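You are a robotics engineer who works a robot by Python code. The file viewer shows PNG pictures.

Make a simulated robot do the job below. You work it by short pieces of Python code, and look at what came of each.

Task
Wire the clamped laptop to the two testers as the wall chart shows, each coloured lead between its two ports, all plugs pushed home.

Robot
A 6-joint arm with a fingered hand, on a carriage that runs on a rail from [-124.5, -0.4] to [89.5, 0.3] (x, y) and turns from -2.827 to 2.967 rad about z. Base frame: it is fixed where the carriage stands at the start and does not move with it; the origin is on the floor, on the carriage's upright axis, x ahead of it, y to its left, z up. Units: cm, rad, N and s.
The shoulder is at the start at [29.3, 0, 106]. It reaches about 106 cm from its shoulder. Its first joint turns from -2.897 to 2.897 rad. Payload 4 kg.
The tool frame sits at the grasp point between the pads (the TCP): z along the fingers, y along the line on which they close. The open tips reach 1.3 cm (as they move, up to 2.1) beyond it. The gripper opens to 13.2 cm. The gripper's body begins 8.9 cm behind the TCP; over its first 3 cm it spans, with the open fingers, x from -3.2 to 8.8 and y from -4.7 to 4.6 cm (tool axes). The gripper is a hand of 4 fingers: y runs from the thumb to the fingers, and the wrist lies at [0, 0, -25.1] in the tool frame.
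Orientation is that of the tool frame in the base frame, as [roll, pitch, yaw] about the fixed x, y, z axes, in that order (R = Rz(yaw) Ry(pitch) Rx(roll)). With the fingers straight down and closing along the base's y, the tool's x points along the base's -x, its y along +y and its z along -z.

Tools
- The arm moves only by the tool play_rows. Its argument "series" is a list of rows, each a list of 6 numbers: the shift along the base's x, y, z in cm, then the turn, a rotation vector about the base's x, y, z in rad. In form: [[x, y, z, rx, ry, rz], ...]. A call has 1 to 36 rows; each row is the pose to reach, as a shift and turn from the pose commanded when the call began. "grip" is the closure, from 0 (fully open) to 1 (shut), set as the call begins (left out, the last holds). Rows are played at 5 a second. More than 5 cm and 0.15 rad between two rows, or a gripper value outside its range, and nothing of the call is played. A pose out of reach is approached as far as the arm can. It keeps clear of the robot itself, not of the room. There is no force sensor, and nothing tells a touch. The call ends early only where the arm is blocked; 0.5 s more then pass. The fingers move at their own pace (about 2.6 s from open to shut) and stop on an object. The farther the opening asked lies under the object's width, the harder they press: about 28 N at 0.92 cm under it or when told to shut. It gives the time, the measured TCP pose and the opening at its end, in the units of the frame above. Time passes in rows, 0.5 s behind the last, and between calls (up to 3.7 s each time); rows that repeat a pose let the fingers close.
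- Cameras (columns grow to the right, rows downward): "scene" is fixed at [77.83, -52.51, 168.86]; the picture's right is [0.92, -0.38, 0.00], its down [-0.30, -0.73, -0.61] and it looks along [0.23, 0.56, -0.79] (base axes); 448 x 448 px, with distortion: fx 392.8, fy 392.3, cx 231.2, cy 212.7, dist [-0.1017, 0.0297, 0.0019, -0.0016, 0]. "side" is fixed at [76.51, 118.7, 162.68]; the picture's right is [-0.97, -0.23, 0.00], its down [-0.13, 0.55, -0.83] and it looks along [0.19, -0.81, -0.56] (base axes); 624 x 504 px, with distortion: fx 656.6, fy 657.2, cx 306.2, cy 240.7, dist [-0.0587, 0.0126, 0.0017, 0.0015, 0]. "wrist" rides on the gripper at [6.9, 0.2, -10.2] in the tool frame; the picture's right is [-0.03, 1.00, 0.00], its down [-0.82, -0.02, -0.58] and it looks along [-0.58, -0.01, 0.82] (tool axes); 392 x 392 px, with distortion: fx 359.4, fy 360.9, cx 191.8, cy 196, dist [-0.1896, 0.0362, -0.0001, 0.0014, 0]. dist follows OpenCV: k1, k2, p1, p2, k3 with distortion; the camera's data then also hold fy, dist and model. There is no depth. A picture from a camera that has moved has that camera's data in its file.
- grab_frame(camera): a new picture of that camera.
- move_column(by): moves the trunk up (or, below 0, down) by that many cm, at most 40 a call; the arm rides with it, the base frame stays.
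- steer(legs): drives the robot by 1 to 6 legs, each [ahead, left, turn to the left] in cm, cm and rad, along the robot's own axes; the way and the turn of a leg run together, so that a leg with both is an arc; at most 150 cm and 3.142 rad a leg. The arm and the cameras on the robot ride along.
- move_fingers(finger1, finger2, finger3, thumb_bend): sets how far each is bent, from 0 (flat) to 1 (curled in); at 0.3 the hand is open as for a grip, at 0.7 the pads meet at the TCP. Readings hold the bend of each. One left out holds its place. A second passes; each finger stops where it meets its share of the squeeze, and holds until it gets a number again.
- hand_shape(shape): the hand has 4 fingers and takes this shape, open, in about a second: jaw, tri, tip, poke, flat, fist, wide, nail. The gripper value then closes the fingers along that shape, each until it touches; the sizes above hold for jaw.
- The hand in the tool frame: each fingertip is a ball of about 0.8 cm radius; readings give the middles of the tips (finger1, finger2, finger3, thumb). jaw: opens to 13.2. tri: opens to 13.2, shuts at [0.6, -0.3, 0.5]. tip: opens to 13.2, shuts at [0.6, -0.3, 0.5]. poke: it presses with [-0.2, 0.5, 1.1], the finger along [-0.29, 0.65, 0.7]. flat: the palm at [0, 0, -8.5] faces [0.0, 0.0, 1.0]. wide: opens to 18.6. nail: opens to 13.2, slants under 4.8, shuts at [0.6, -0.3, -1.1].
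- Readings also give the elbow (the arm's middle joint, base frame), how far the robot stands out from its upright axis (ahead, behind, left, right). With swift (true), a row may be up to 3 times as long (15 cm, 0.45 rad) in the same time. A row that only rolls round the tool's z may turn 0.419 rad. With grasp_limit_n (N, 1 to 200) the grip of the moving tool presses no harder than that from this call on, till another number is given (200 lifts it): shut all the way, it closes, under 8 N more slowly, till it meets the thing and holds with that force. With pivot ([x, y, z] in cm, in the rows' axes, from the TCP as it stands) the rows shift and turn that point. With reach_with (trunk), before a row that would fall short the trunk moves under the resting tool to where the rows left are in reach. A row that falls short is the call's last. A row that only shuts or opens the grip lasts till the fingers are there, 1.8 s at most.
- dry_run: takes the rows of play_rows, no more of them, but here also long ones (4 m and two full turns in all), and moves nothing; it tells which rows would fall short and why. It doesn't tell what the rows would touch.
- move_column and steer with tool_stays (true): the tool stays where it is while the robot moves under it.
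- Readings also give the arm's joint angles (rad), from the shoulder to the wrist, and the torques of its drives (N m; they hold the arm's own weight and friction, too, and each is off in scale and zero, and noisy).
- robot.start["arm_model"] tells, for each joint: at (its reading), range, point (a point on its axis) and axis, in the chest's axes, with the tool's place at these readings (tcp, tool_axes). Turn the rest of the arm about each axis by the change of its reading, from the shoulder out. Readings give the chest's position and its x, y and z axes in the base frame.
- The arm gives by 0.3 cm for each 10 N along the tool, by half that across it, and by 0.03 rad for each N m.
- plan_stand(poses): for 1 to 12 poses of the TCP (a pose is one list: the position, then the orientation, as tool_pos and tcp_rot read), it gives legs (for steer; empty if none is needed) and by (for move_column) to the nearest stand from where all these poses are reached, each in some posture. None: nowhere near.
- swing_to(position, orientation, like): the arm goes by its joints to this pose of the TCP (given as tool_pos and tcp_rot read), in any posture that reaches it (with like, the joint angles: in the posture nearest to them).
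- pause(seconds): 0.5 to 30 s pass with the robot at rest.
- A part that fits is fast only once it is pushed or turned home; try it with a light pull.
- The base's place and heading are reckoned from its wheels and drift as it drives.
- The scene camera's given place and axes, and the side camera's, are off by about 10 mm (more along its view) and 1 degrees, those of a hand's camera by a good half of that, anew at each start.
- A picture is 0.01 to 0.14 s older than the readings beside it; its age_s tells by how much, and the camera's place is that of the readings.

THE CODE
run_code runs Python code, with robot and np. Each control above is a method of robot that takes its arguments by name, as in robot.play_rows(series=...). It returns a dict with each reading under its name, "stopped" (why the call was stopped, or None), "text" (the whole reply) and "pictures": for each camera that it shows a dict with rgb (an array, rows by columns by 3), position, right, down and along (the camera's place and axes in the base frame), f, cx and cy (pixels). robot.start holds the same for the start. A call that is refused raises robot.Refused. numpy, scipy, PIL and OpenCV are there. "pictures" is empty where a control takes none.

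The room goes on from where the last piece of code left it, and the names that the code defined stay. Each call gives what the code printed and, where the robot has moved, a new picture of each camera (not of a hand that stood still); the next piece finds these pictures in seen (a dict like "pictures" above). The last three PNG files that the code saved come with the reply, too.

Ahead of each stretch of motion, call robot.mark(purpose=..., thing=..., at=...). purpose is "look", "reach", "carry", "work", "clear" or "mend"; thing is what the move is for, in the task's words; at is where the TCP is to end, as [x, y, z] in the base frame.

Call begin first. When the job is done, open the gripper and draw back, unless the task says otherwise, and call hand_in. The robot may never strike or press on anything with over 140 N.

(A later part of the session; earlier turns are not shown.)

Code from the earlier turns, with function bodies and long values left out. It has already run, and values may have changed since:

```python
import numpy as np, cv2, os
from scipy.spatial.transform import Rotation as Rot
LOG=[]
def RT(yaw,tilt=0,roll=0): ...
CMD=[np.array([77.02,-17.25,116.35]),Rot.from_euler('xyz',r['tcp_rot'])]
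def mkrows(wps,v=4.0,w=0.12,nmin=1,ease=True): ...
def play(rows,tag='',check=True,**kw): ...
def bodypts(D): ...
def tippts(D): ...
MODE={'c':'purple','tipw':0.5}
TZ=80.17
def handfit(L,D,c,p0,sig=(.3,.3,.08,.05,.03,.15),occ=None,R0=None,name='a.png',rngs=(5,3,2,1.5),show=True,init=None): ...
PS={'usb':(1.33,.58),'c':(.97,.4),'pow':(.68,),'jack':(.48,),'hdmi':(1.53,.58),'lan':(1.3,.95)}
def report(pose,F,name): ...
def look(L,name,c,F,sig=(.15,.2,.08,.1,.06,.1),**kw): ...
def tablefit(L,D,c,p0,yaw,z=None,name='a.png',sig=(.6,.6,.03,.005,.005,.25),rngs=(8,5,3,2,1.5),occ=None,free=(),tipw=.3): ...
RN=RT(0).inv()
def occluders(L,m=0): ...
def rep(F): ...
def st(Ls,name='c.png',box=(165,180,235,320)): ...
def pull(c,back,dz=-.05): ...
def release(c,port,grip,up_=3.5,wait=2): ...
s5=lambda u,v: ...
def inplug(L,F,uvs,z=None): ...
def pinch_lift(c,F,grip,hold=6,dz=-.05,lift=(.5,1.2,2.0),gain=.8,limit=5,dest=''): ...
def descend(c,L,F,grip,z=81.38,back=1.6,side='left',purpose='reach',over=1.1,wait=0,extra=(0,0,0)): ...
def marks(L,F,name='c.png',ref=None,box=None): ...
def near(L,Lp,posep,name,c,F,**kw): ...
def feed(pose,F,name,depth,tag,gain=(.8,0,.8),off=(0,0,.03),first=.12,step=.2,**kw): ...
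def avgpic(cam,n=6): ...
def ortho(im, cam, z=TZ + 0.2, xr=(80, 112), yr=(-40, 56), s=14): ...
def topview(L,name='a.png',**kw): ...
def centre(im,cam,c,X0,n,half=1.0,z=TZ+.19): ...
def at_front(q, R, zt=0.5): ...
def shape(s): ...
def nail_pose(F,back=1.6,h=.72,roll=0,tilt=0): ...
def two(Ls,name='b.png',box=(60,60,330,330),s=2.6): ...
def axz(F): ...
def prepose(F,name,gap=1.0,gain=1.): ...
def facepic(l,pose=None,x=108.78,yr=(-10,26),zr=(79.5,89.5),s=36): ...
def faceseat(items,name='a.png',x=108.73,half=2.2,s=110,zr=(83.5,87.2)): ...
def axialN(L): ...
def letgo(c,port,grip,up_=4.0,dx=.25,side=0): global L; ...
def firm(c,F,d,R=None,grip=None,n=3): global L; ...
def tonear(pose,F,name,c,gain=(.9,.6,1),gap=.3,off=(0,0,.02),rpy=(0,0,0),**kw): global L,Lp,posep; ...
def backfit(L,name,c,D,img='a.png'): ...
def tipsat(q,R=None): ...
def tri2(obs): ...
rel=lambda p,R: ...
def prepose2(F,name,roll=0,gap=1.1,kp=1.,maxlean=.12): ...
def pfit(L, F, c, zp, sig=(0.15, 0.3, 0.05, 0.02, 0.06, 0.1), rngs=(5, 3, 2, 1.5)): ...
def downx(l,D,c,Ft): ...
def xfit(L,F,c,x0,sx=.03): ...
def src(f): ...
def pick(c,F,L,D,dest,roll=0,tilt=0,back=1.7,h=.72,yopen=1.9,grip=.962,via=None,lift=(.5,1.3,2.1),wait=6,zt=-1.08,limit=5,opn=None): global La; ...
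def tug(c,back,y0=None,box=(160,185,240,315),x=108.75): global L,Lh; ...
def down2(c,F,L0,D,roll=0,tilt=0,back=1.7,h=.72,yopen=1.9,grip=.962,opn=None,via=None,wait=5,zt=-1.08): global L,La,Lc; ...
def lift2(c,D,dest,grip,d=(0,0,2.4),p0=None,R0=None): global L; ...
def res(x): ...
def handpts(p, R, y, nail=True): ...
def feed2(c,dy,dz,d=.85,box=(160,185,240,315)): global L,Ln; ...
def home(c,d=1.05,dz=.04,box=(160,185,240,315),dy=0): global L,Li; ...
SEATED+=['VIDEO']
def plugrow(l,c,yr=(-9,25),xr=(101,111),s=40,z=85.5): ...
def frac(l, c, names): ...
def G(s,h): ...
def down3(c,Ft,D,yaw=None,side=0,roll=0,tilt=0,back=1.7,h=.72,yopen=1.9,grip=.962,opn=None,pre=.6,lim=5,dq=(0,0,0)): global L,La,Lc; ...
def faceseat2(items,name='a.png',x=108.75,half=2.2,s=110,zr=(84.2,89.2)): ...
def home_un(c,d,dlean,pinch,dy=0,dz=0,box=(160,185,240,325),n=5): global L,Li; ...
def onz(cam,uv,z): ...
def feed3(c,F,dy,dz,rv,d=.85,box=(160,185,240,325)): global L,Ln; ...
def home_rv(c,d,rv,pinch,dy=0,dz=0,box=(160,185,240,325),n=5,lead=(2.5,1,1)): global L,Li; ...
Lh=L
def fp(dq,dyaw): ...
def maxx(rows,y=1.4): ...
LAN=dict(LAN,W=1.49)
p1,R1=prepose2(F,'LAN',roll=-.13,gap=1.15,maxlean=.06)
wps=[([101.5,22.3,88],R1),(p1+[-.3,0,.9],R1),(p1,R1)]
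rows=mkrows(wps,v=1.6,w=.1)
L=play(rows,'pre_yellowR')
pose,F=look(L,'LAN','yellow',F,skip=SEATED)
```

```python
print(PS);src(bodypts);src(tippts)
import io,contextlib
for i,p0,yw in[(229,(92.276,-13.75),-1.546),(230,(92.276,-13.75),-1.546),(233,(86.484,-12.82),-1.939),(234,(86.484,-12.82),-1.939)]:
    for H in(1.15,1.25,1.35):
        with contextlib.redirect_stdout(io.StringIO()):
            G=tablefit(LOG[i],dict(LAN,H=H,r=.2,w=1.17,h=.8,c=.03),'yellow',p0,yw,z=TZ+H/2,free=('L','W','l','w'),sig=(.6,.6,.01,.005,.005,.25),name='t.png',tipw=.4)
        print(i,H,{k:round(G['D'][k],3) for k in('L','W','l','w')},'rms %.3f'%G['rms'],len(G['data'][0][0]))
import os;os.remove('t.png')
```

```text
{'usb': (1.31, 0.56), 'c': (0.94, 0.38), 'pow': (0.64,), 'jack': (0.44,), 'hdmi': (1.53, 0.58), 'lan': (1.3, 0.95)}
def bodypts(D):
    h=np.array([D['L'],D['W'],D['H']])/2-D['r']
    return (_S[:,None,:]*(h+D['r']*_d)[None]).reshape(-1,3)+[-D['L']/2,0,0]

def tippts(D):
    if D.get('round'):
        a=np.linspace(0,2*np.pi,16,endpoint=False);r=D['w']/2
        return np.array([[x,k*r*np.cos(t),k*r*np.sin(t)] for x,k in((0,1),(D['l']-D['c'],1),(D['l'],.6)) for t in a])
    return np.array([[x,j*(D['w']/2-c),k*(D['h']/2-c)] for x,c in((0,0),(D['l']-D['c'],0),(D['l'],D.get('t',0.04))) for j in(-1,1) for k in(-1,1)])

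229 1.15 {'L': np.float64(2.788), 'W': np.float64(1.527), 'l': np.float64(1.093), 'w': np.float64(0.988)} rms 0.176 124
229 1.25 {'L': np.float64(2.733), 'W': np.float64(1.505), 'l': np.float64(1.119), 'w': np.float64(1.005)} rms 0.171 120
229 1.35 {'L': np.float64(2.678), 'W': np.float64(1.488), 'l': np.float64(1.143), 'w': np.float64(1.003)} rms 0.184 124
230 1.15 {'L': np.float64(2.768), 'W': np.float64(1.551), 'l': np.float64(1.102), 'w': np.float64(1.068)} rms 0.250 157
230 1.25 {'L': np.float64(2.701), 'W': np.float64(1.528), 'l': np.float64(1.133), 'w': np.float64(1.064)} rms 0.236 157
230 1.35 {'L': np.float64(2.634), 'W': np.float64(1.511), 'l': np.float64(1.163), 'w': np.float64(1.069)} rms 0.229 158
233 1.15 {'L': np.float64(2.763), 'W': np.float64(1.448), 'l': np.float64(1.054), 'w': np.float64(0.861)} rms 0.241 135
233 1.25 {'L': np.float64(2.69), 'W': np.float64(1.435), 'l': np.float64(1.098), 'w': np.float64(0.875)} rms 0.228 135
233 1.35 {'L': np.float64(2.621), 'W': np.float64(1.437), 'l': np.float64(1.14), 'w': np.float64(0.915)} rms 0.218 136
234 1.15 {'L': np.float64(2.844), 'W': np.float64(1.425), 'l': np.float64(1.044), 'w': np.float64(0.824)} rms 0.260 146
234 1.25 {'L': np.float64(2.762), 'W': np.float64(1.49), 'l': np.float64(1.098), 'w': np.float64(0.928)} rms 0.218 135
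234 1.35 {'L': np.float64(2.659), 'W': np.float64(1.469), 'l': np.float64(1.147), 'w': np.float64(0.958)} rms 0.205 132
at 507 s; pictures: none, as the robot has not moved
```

```python
LAN=dict(LAN,L=2.65,H=1.35,W=1.49,l=1.14,w=1.17,h=.83,r=.2,c=.1,t=.03)
for i in(235,236,237,238):
    G=handfit(LOG[i],LAN,'yellow',[-3.55,0,-.42],sig=(.15,.2,.15,.1,.1,.1),occ=occluders(LOG[i]),R0=RN*Rot.from_euler('xyz',[.2 if i<237 else .1,0,-.01]))
report(pose,G,'LAN');marks(L,G)
```

```text
in hand p [-3.6    0.024 -0.495] rpy(level hand) [0.19  0.    0.011] sd [0.057 0.013 0.049 0.021 0.012 0.008] rms 0.23
in hand p [-3.63   0.059 -0.279] rpy(level hand) [ 0.167 -0.015 -0.01 ] sd [0.049 0.011 0.045 0.018 0.012 0.006] rms 0.22
in hand p [-3.75  -0.045 -0.247] rpy(level hand) [ 0.095 -0.134 -0.007] sd [0.07  0.009 0.059 0.021 0.017 0.007] rms 0.29
in hand p [-3.698 -0.028 -0.255] rpy(level hand) [ 0.085 -0.05  -0.002] sd [0.048 0.007 0.043 0.016 0.01  0.005] rms 0.20
tip - port [-1.054  0.076 -0.038] plug rpy [-0.045 -0.03   0.015] body front - face -2.19
model marks [192.678 217.505 277.903 293.86  204.8  ]
at 507 s; pictures: a.png, c.png
```

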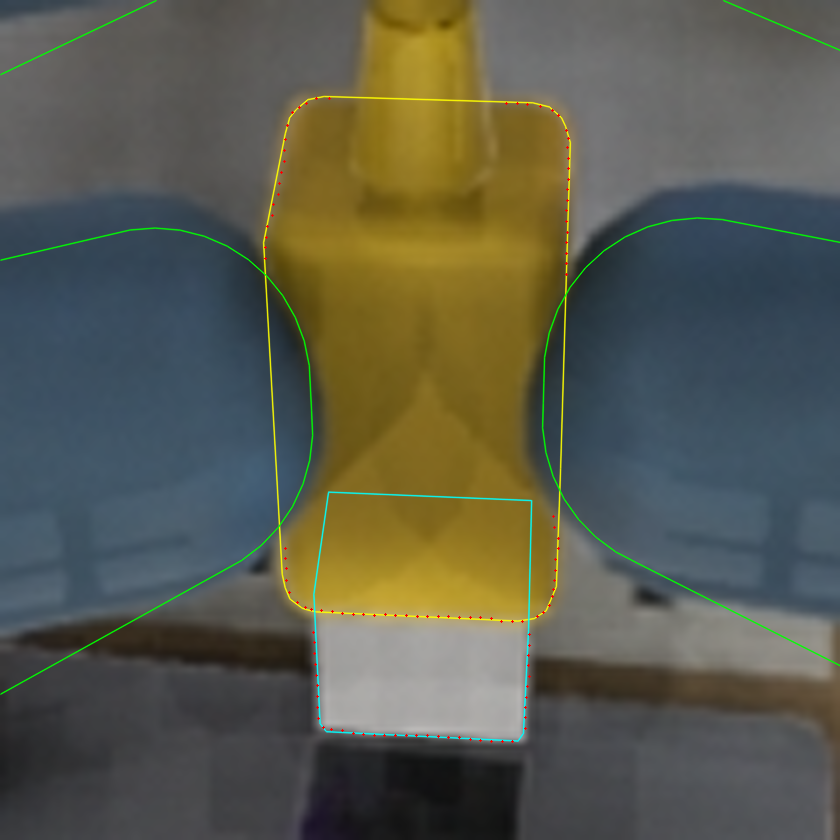

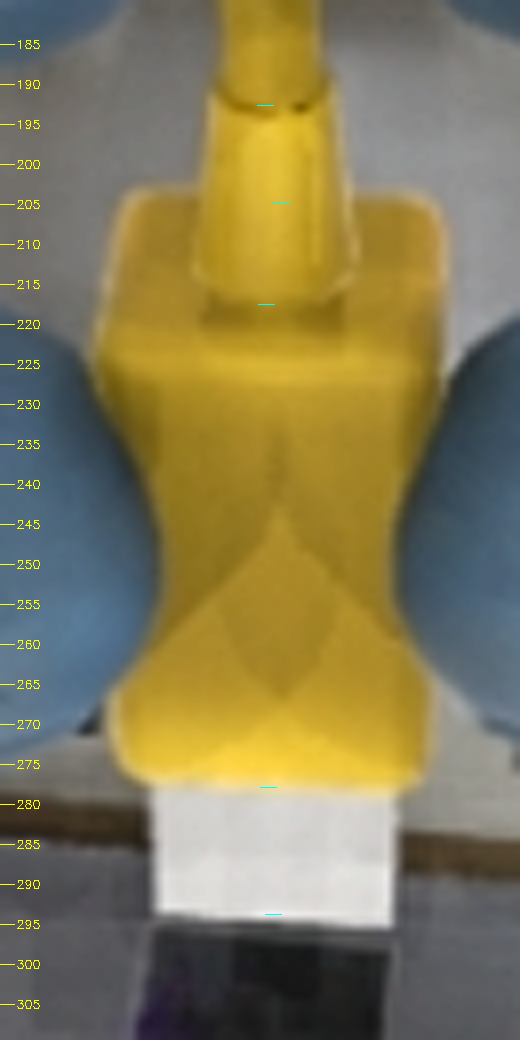

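```python
F=handfit(L,LAN,'yellow',[-3.61,-.03,-.34],sig=(.03,.2,.025,.1,.1,.1),occ=occluders(L),R0=F['R'],show=False);report(pose,F,'LAN')
pose,F=tonear(pose,F,'LAN','yellow',gain=(.6,.7,1),gap=.25,off=(0,0,0),skip=SEATED)
```

```text
in hand p [-3.615 -0.027 -0.328] rpy(level hand) [ 0.097 -0.044 -0.   ] sd [0.019 0.007 0.018 0.016 0.01  0.004] rms 0.21
tip - port [-1.136  0.087  0.029] plug rpy [-0.033 -0.024  0.016] body front - face -2.28
{'stopped': None, 'time': 508.0, 'tool_pos': [103.8, 22.81, 85.08], 'tcp_rot': [-3.032, -0.039, 3.138], 'width': 0.62, 'bend': [0.73, 0.72, 0.72, 0.59], 'fingertips': [[1.86, 1.01, -1.06], [-1.84, 1.31, -1.01], [-1.81, -1.34, -0.99], [1.83, -1.01, -1.06]], 'joint angles': [-0.45, 0.705, 0.0, 1.716, -0.113, 0.806, -1.037], 'joint torques': [-0.03, -22.2, -0.22, -9.83, 0.04, 0.11, 0.0]}
cmd [103.764  22.716  85.031] meas-cmd [0.036 0.094 0.049] [0.001, -0.003, 0.007] log 239
in hand p [-3.633 -0.045 -0.324] rpy(level hand) [ 0.061 -0.035 -0.015] sd [0.024 0.026 0.021 0.028 0.018 0.012] rms 0.23
pic move [ 0.911  0.107 -0.002] [ 0.021  0.01  -0.022] | read move [0.914 0.027 0.075] [ 0.021  0.02  -0.015] n 1950 rms 0.89
tip - port [-0.205  0.048 -0.028] plug rpy [-0.048 -0.008 -0.022] body front - face -1.34
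port fit: tool [103.754  22.821  85.048] shift [-0.032  0.043 -0.044] sd [0.074 0.021 0.064] rot [0. 0. 0.] dsize [0. 0.] n 9 rms 0.12
tip - port [-0.194  0.032 -0.01 ] plug rpy [-0.049  0.002 -0.015] body front - face -1.33
model marks [193.169 218.056 278.304 293.973 204.85 ]
at 508 s; pictures: scene, wrist, side, a.png, b.png, c.png
```

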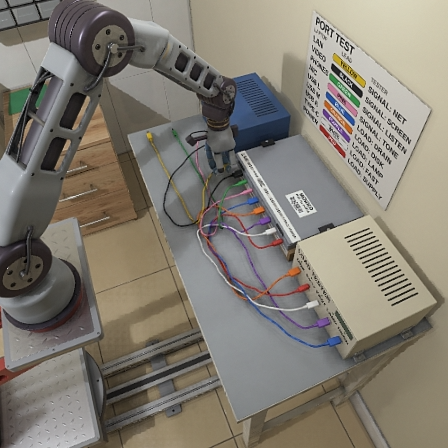

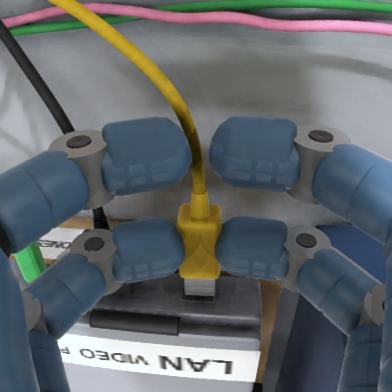

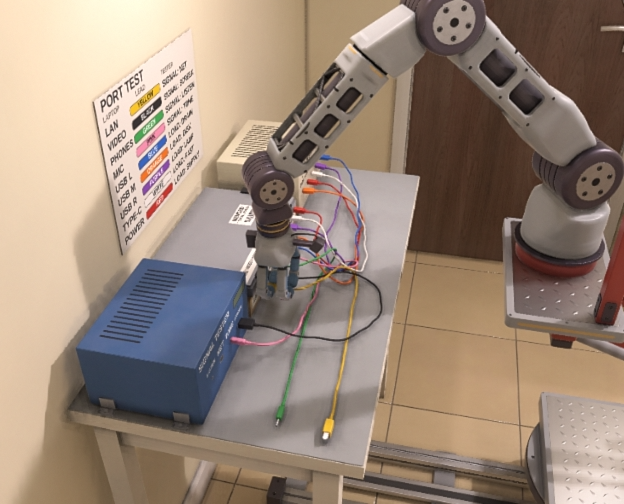

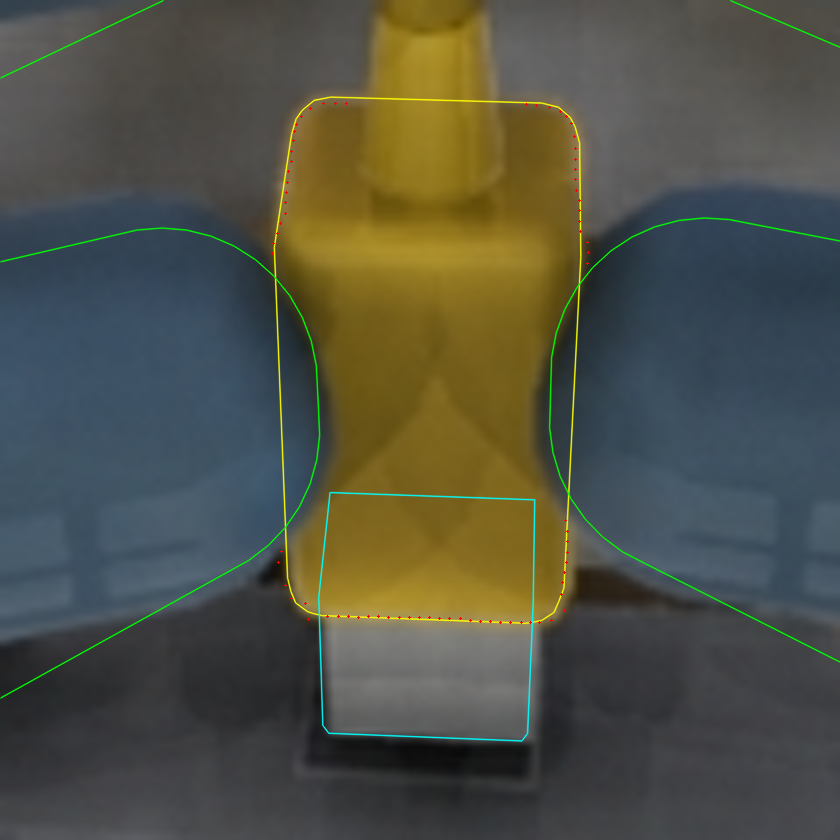

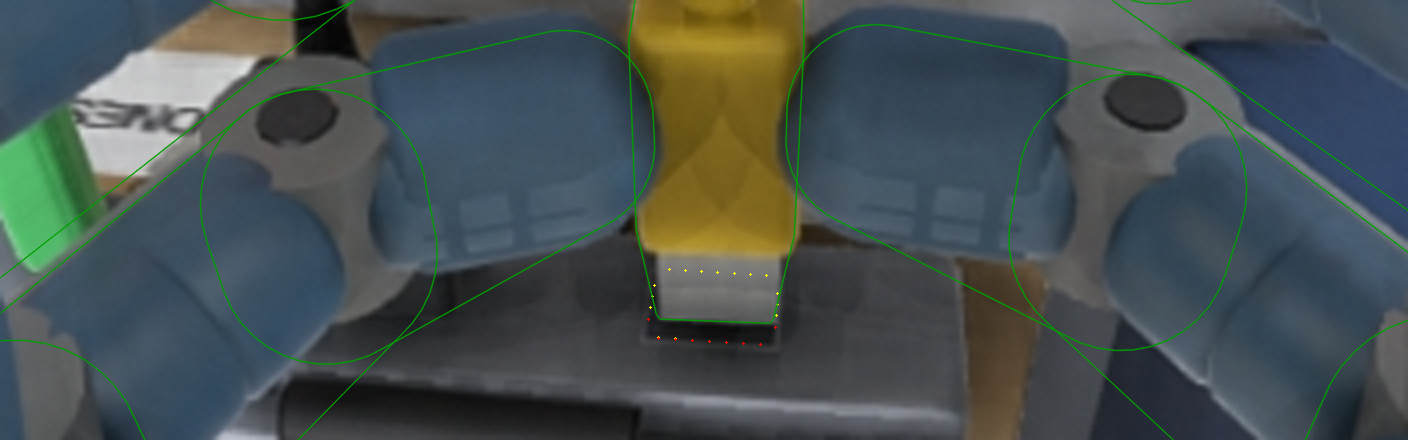

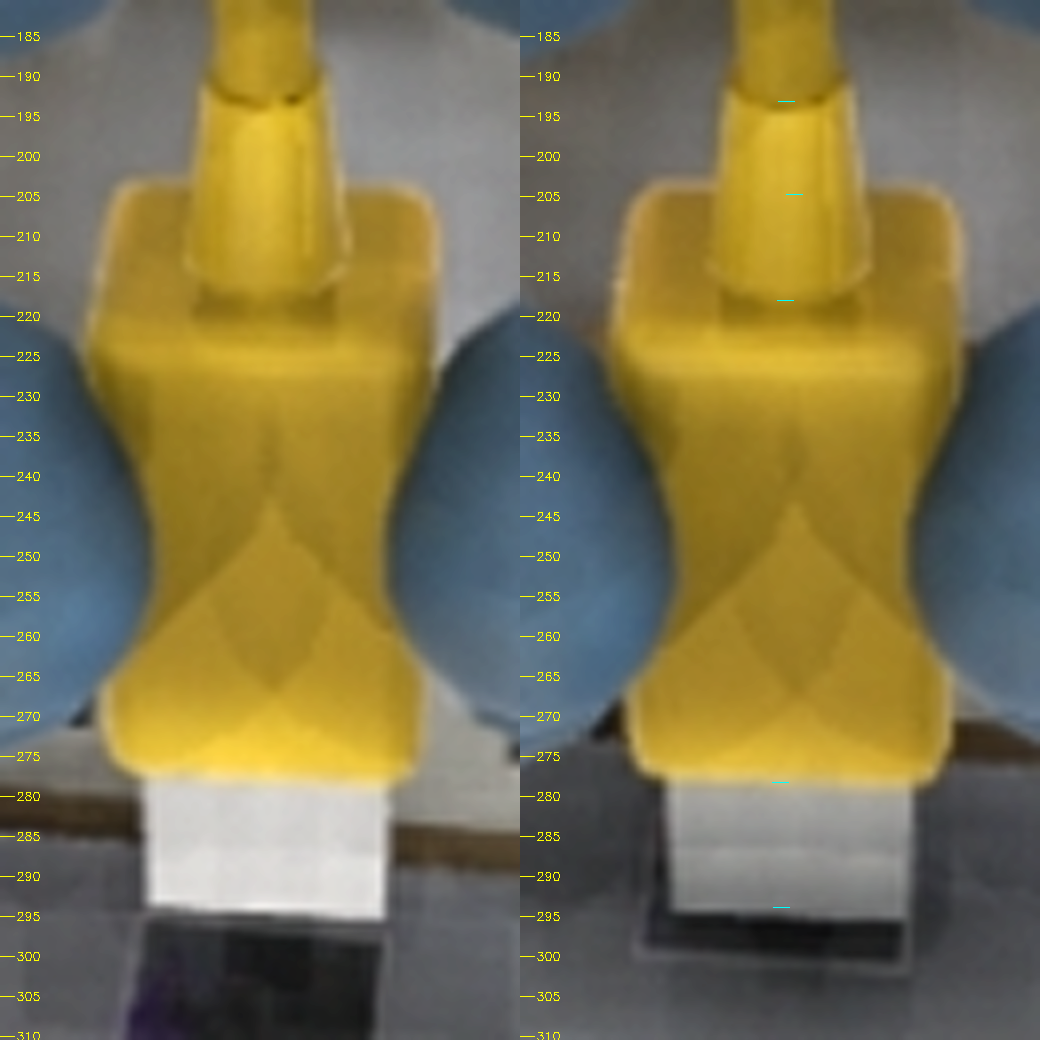

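```python
feed3('yellowR',F,-.085,-.02,[.025,0,0],d=.8)
```

```text
{'stopped': None, 'time': 509.3, 'tool_pos': [104.32, 22.65, 85.12], 'tcp_rot': [-3.057, -0.044, 3.132], 'width': 0.6, 'bend': [0.73, 0.72, 0.72, 0.59], 'fingertips': [[1.86, 1.01, -1.06], [-1.84, 1.31, -1.01], [-1.81, -1.34, -0.99], [1.83, -1.01, -1.06]], 'joint angles': [-0.433, 0.712, 0.0, 1.7, -0.079, 0.806, -1.072], 'joint torques': [1.11, -23.06, 0.1, -12.12, -0.31, -0.53, 0.1]}
cmd [104.564  22.635  85.033] meas-cmd [-0.244  0.015  0.087] [0.001, 0.002, -0.0] log 240
moved [ 0.599 -0.068  0.02 ] N 2.0703125
at 509 s; pictures: scene, wrist, side, c.png
```

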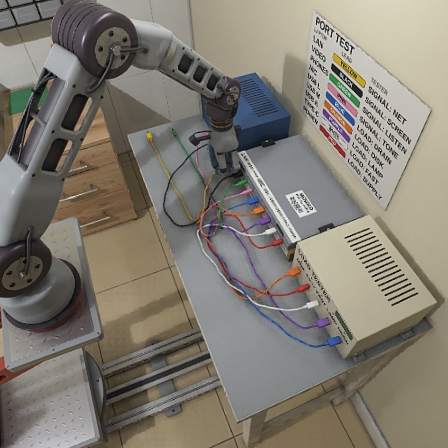

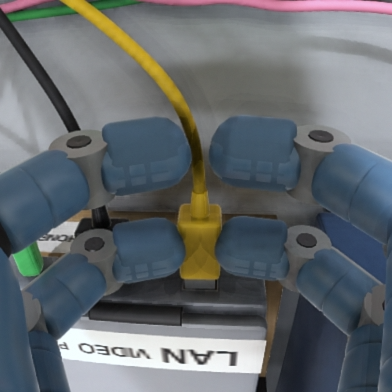

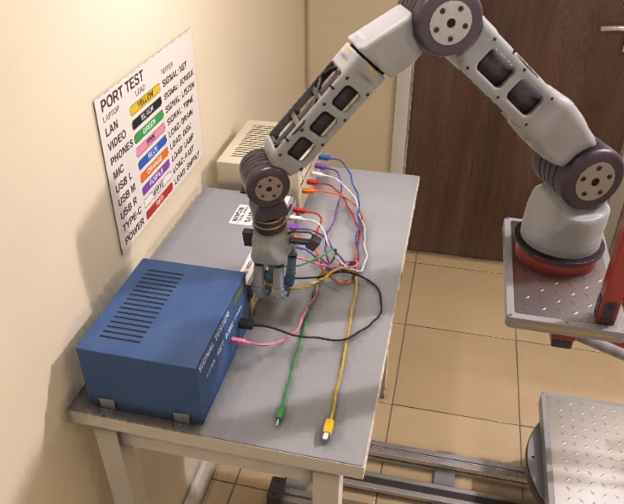

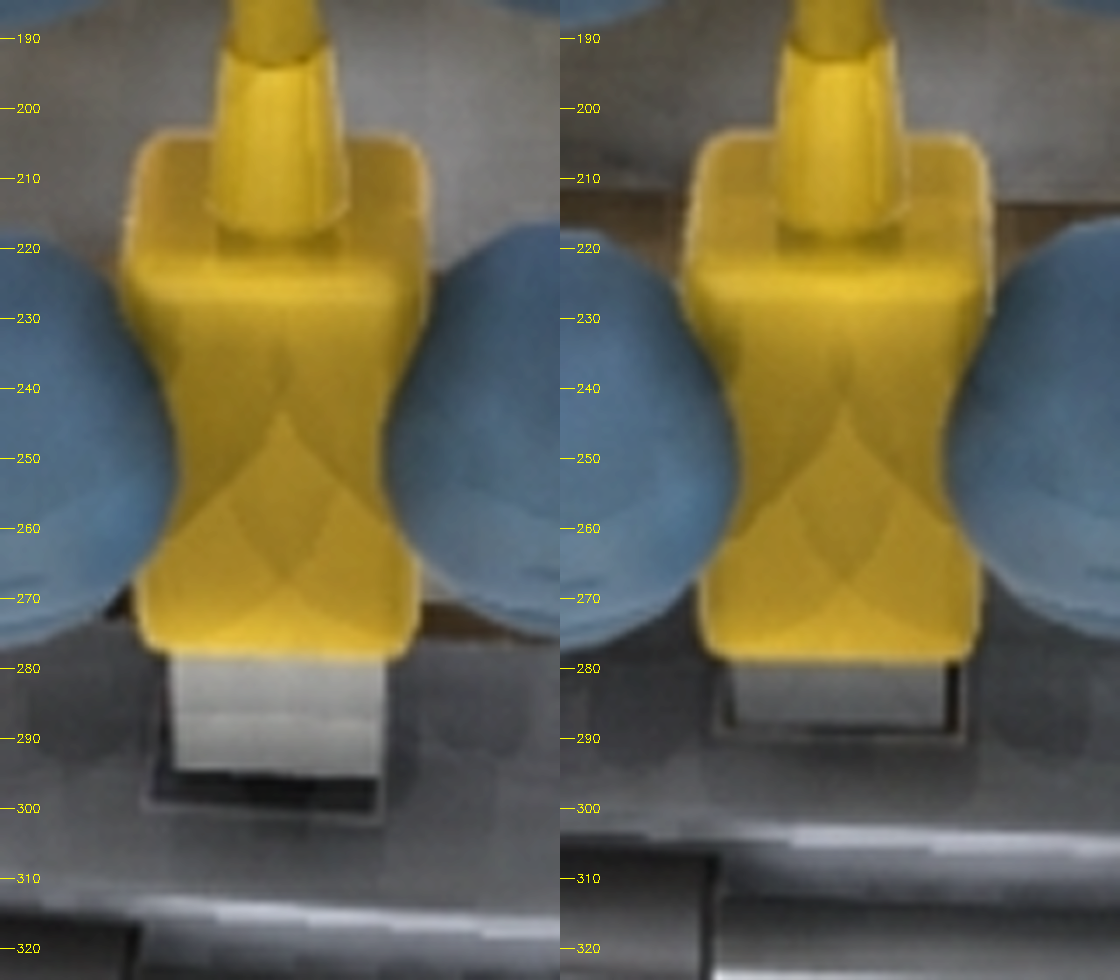

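```python
home('yellowR',d=1.15,dz=-.03,dy=.03,box=(160,185,240,325))
faceseat2([(238,22.75),(240,22.75),(L,22.75)],x=108.73,zr=(84,88.4))
```

```text
{'stopped': None, 'time': 510.7, 'tool_pos': [105.13, 22.65, 84.89], 'tcp_rot': [-3.056, -0.047, 3.133], 'width': 0.6, 'bend': [0.73, 0.72, 0.72, 0.59], 'fingertips': [[1.86, 1.01, -1.06], [-1.84, 1.31, -1.01], [-1.8, -1.28, -1.09], [1.83, -1.01, -1.06]], 'joint angles': [-0.428, 0.728, 0.0, 1.67, -0.079, 0.824, -1.08], 'joint torques': [3.59, -23.72, -0.35, -19.27, -1.06, -2.73, 0.03]}
cmd [105.714  22.665  85.003] meas-cmd [-0.584 -0.015 -0.113] [0.0, 0.005, 0.001] log 241
moved [ 0.784 -0.003 -0.105] N 10.6640625
at 511 s; pictures: scene, wrist, side, c.png, a.png
```

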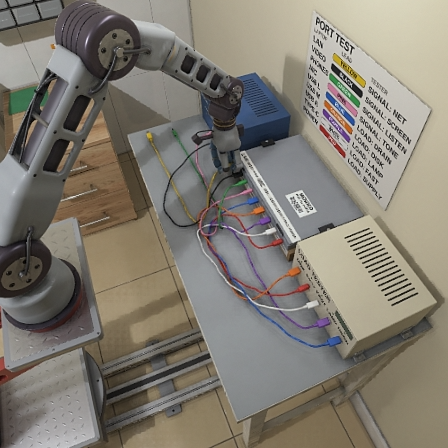

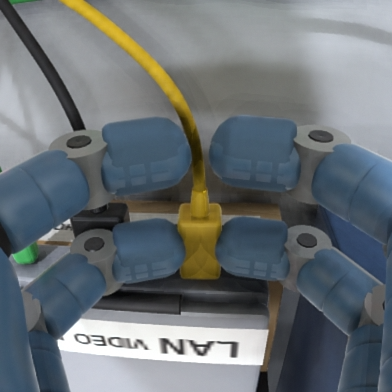

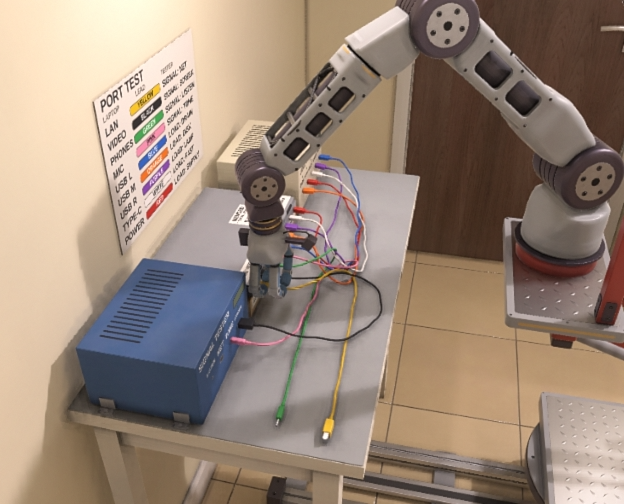

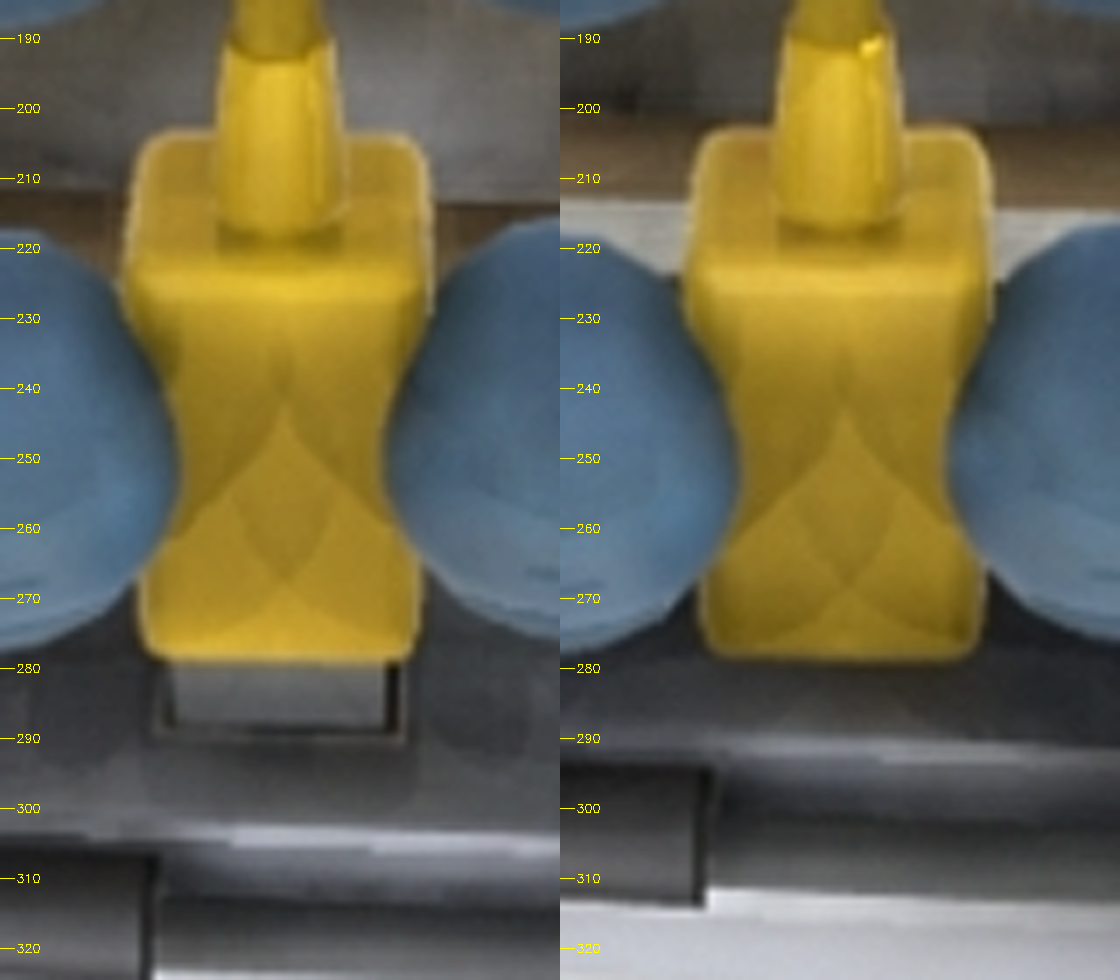

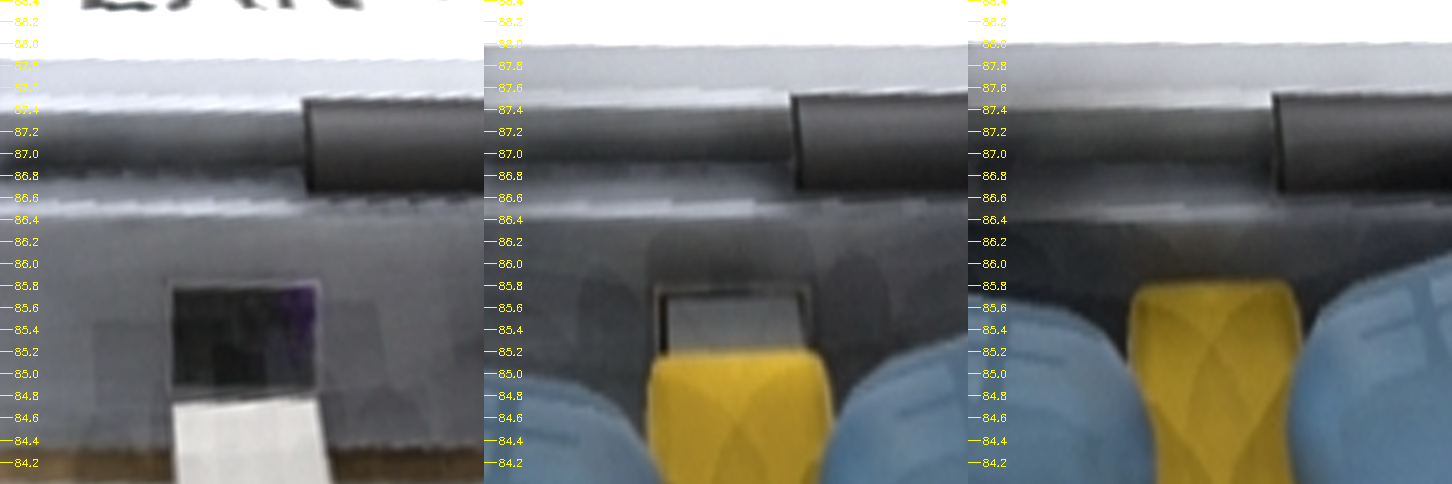

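```python
home('yellowRb',d=.17,dz=.06,box=(160,185,240,325))
faceseat2([(241,22.75),(L,22.75)],x=108.73,zr=(84,88.4))
```

```text
{'stopped': None, 'time': 511.1, 'tool_pos': [105.16, 22.65, 84.9], 'tcp_rot': [-3.054, -0.047, 3.133], 'width': 0.6, 'bend': [0.73, 0.72, 0.72, 0.59], 'fingertips': [[1.86, 1.01, -1.06], [-1.84, 1.31, -1.01], [-1.8, -1.28, -1.09], [1.83, -1.01, -1.06]], 'joint angles': [-0.428, 0.728, 0.0, 1.669, -0.079, 0.827, -1.08], 'joint torques': [3.39, -25.03, -0.13, -22.47, -1.21, -3.44, 0.17]}
cmd [105.884  22.665  85.063] meas-cmd [-0.724 -0.015 -0.163] [-0.002, 0.005, 0.001] log 242
moved [ 0.002 -0.005  0.022] N 13.4375
at 511 s; pictures: scene, wrist, side, c.png, a.png
```

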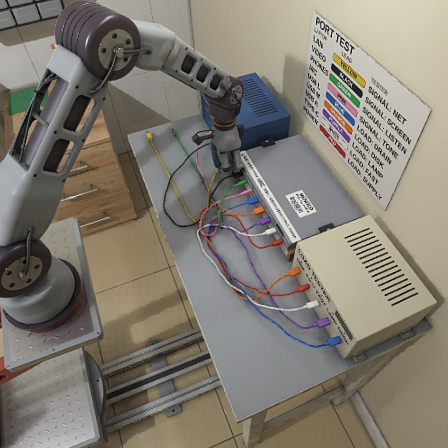

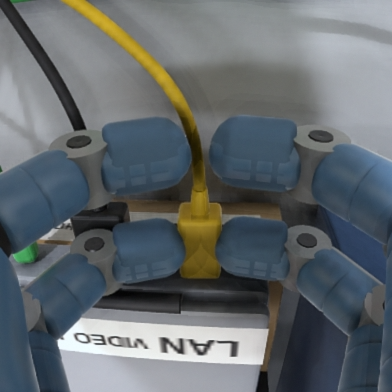

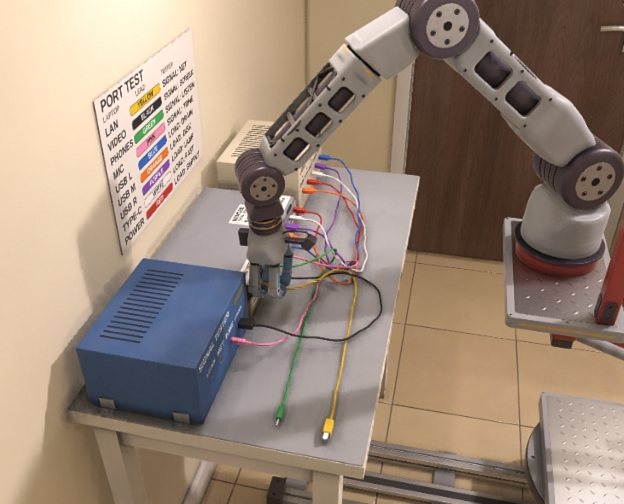

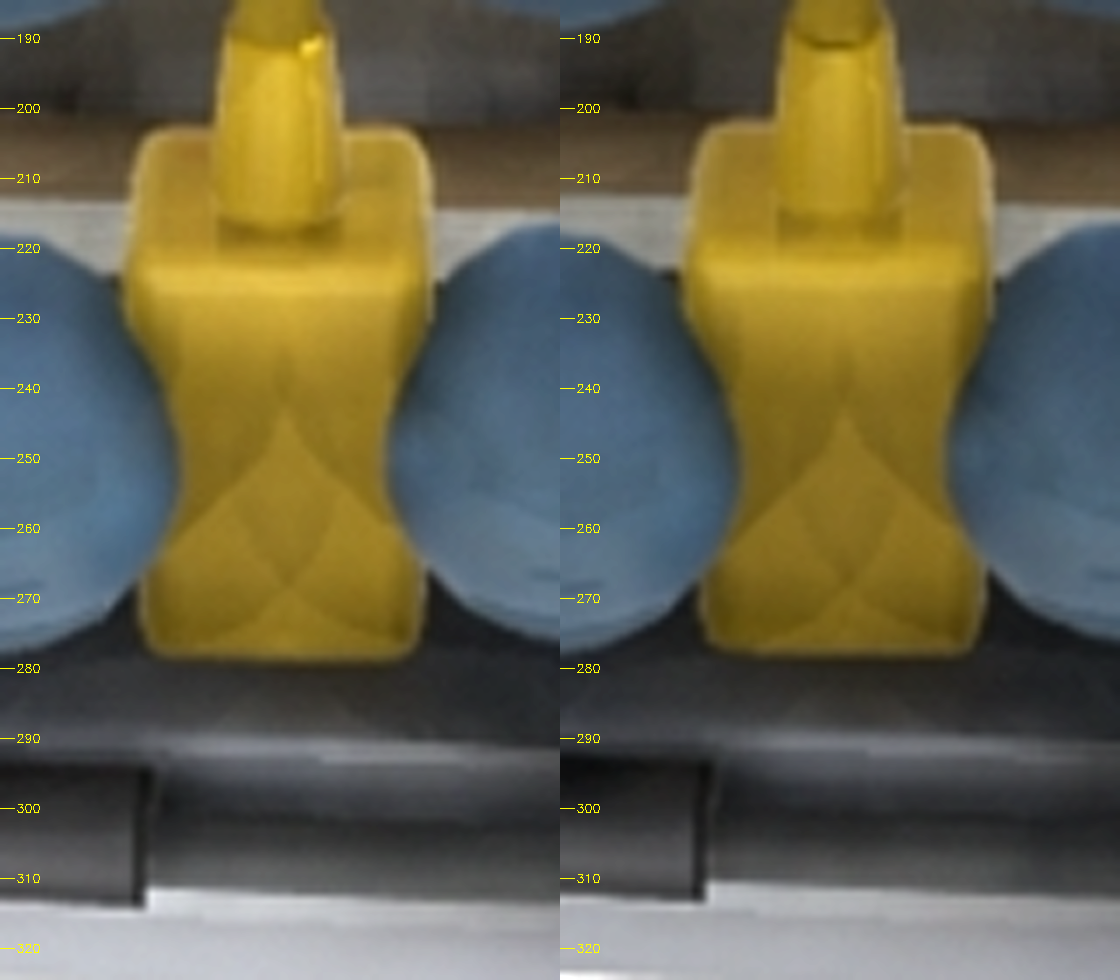

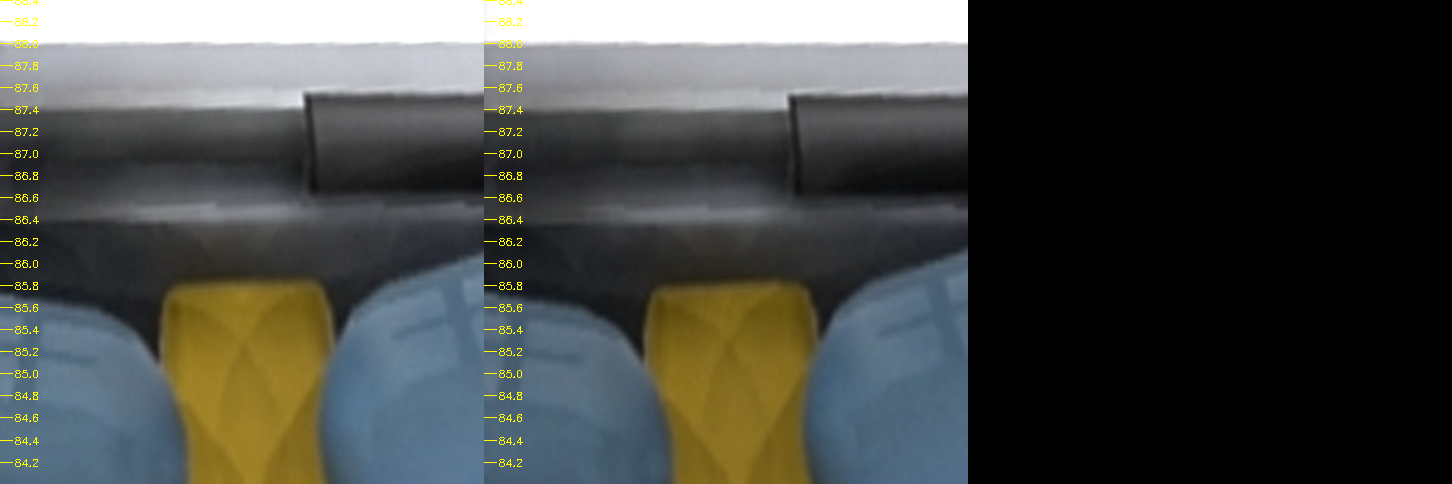

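```python
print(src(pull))
robot.mark(purpose='work',thing='yellow plug in LAN (light pull test)',at=(CMD[0]+[-.95,0,0]).tolist())
tug('yellow',.95)
faceseat2([(Lh,22.75),(L,22.75)],name='b.png',x=108.73,zr=(84,88.4))
```

```text
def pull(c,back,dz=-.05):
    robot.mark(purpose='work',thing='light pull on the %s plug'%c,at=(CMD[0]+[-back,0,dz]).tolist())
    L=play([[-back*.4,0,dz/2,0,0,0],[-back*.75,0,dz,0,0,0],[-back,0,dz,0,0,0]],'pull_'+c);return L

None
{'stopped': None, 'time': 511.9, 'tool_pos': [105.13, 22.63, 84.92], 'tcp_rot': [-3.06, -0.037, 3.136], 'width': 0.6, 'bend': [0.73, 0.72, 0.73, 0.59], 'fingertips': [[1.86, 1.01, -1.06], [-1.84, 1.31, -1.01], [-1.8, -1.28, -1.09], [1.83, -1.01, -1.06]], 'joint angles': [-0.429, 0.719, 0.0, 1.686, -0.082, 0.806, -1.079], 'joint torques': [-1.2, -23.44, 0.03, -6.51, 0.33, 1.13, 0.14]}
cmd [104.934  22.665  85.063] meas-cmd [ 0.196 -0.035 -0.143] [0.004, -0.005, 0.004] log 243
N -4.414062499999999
at 512 s; pictures: scene, wrist, side, c.png, b.png
```

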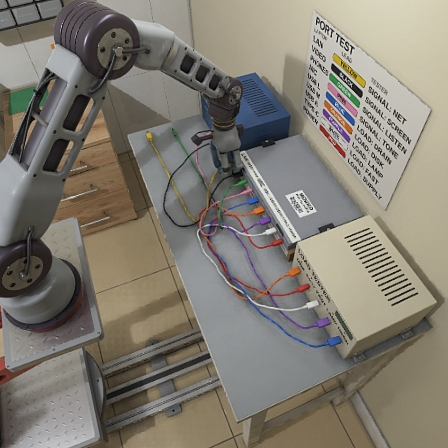

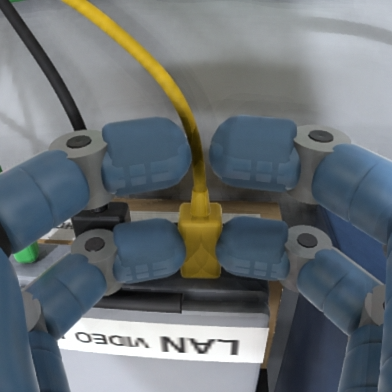

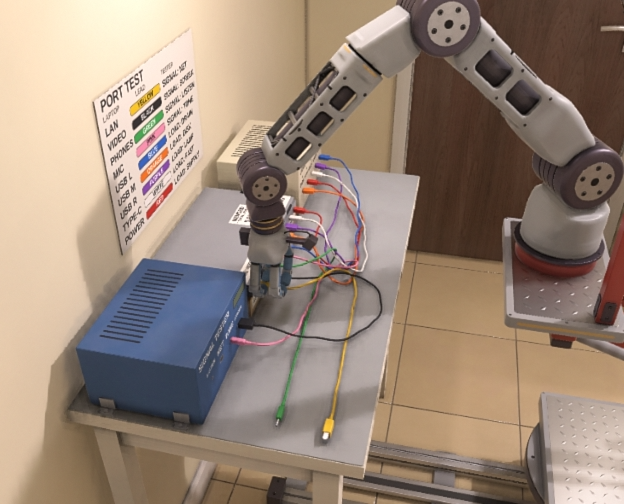

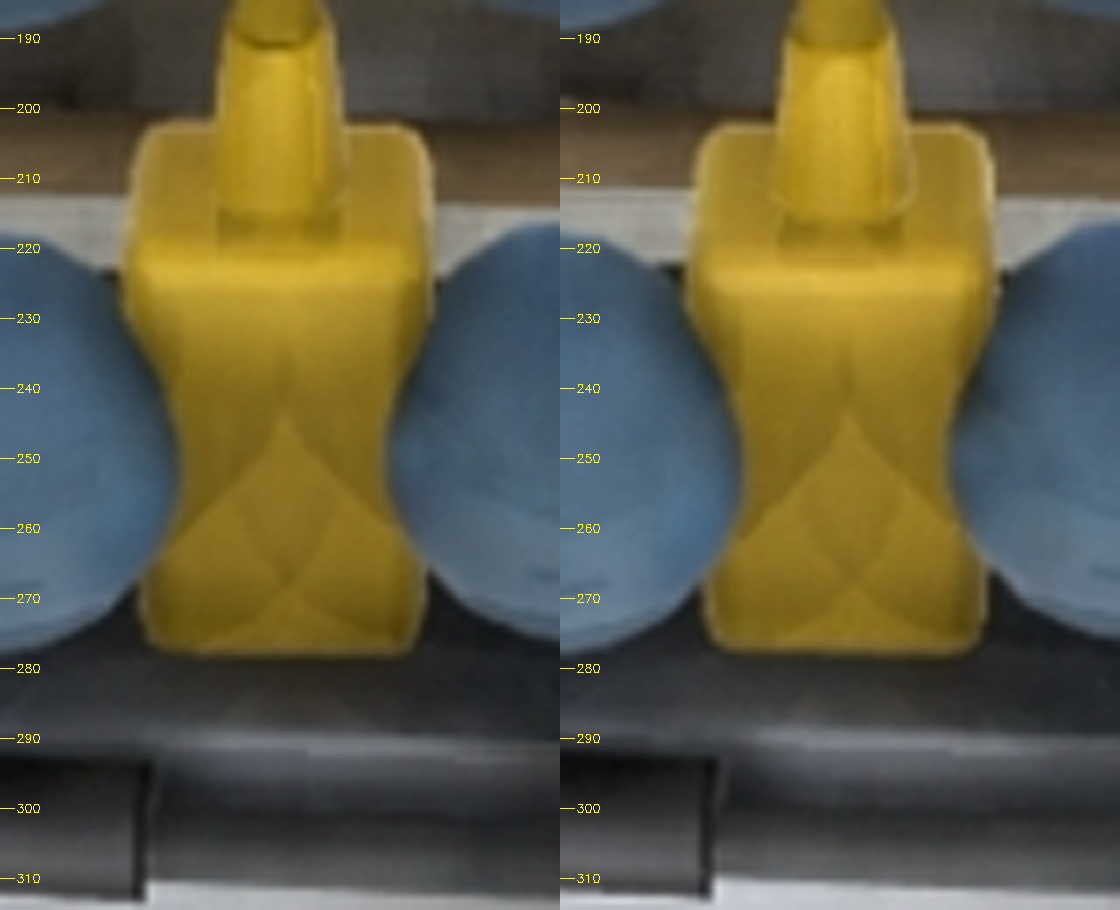

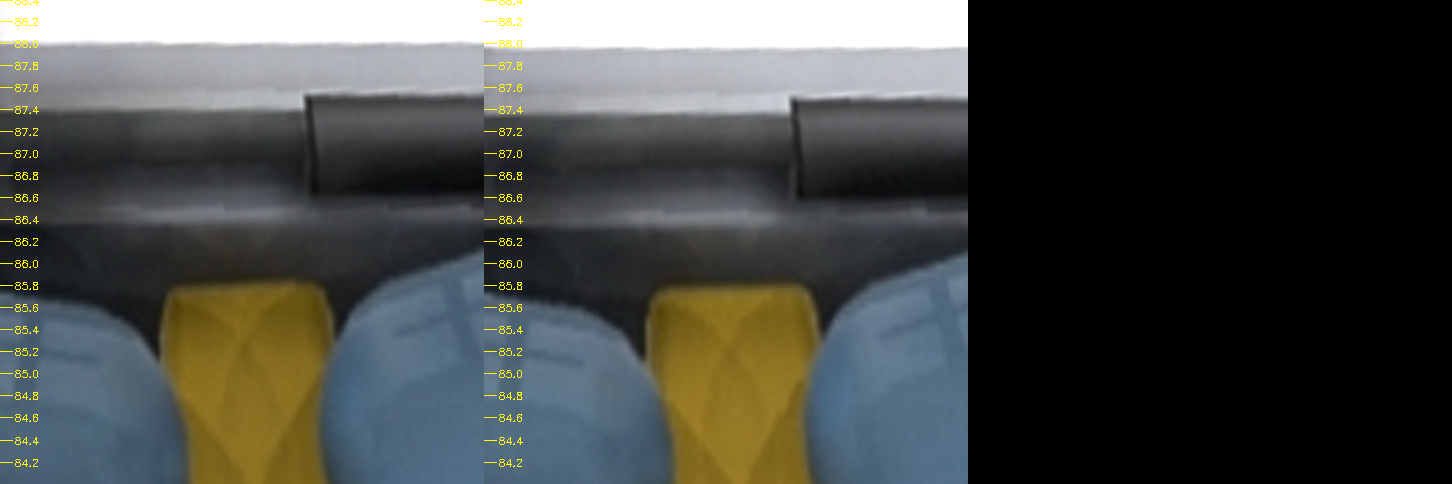

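```python
letgo('yellow','LAN',.865,up_=5.0,dx=.22)
SEATED.append('LAN')
```

```text
{'stopped': None, 'time': 513.8, 'tool_pos': [103.88, 22.76, 90.1], 'tcp_rot': [-3.059, -0.037, 3.133], 'width': 1.68, 'bend': [0.7, 0.71, 0.71, 0.54], 'fingertips': [[1.85, 1.72, -1.05], [-1.82, 1.59, -1.1], [-1.81, -1.57, -1.03], [1.77, -1.68, -1.07]], 'joint angles': [-0.44, 0.621, 0.0, 1.707, -0.075, 0.881, -1.075], 'joint torques': [-0.37, -21.09, -0.37, -11.27, 0.02, 0.08, -0.01]}
cmd [103.734  22.665  90.063] meas-cmd [0.146 0.095 0.037] [0.003, -0.005, 0.001] log 244
at 514 s; pictures: scene, wrist, side, a.png, b.png, c.png
```

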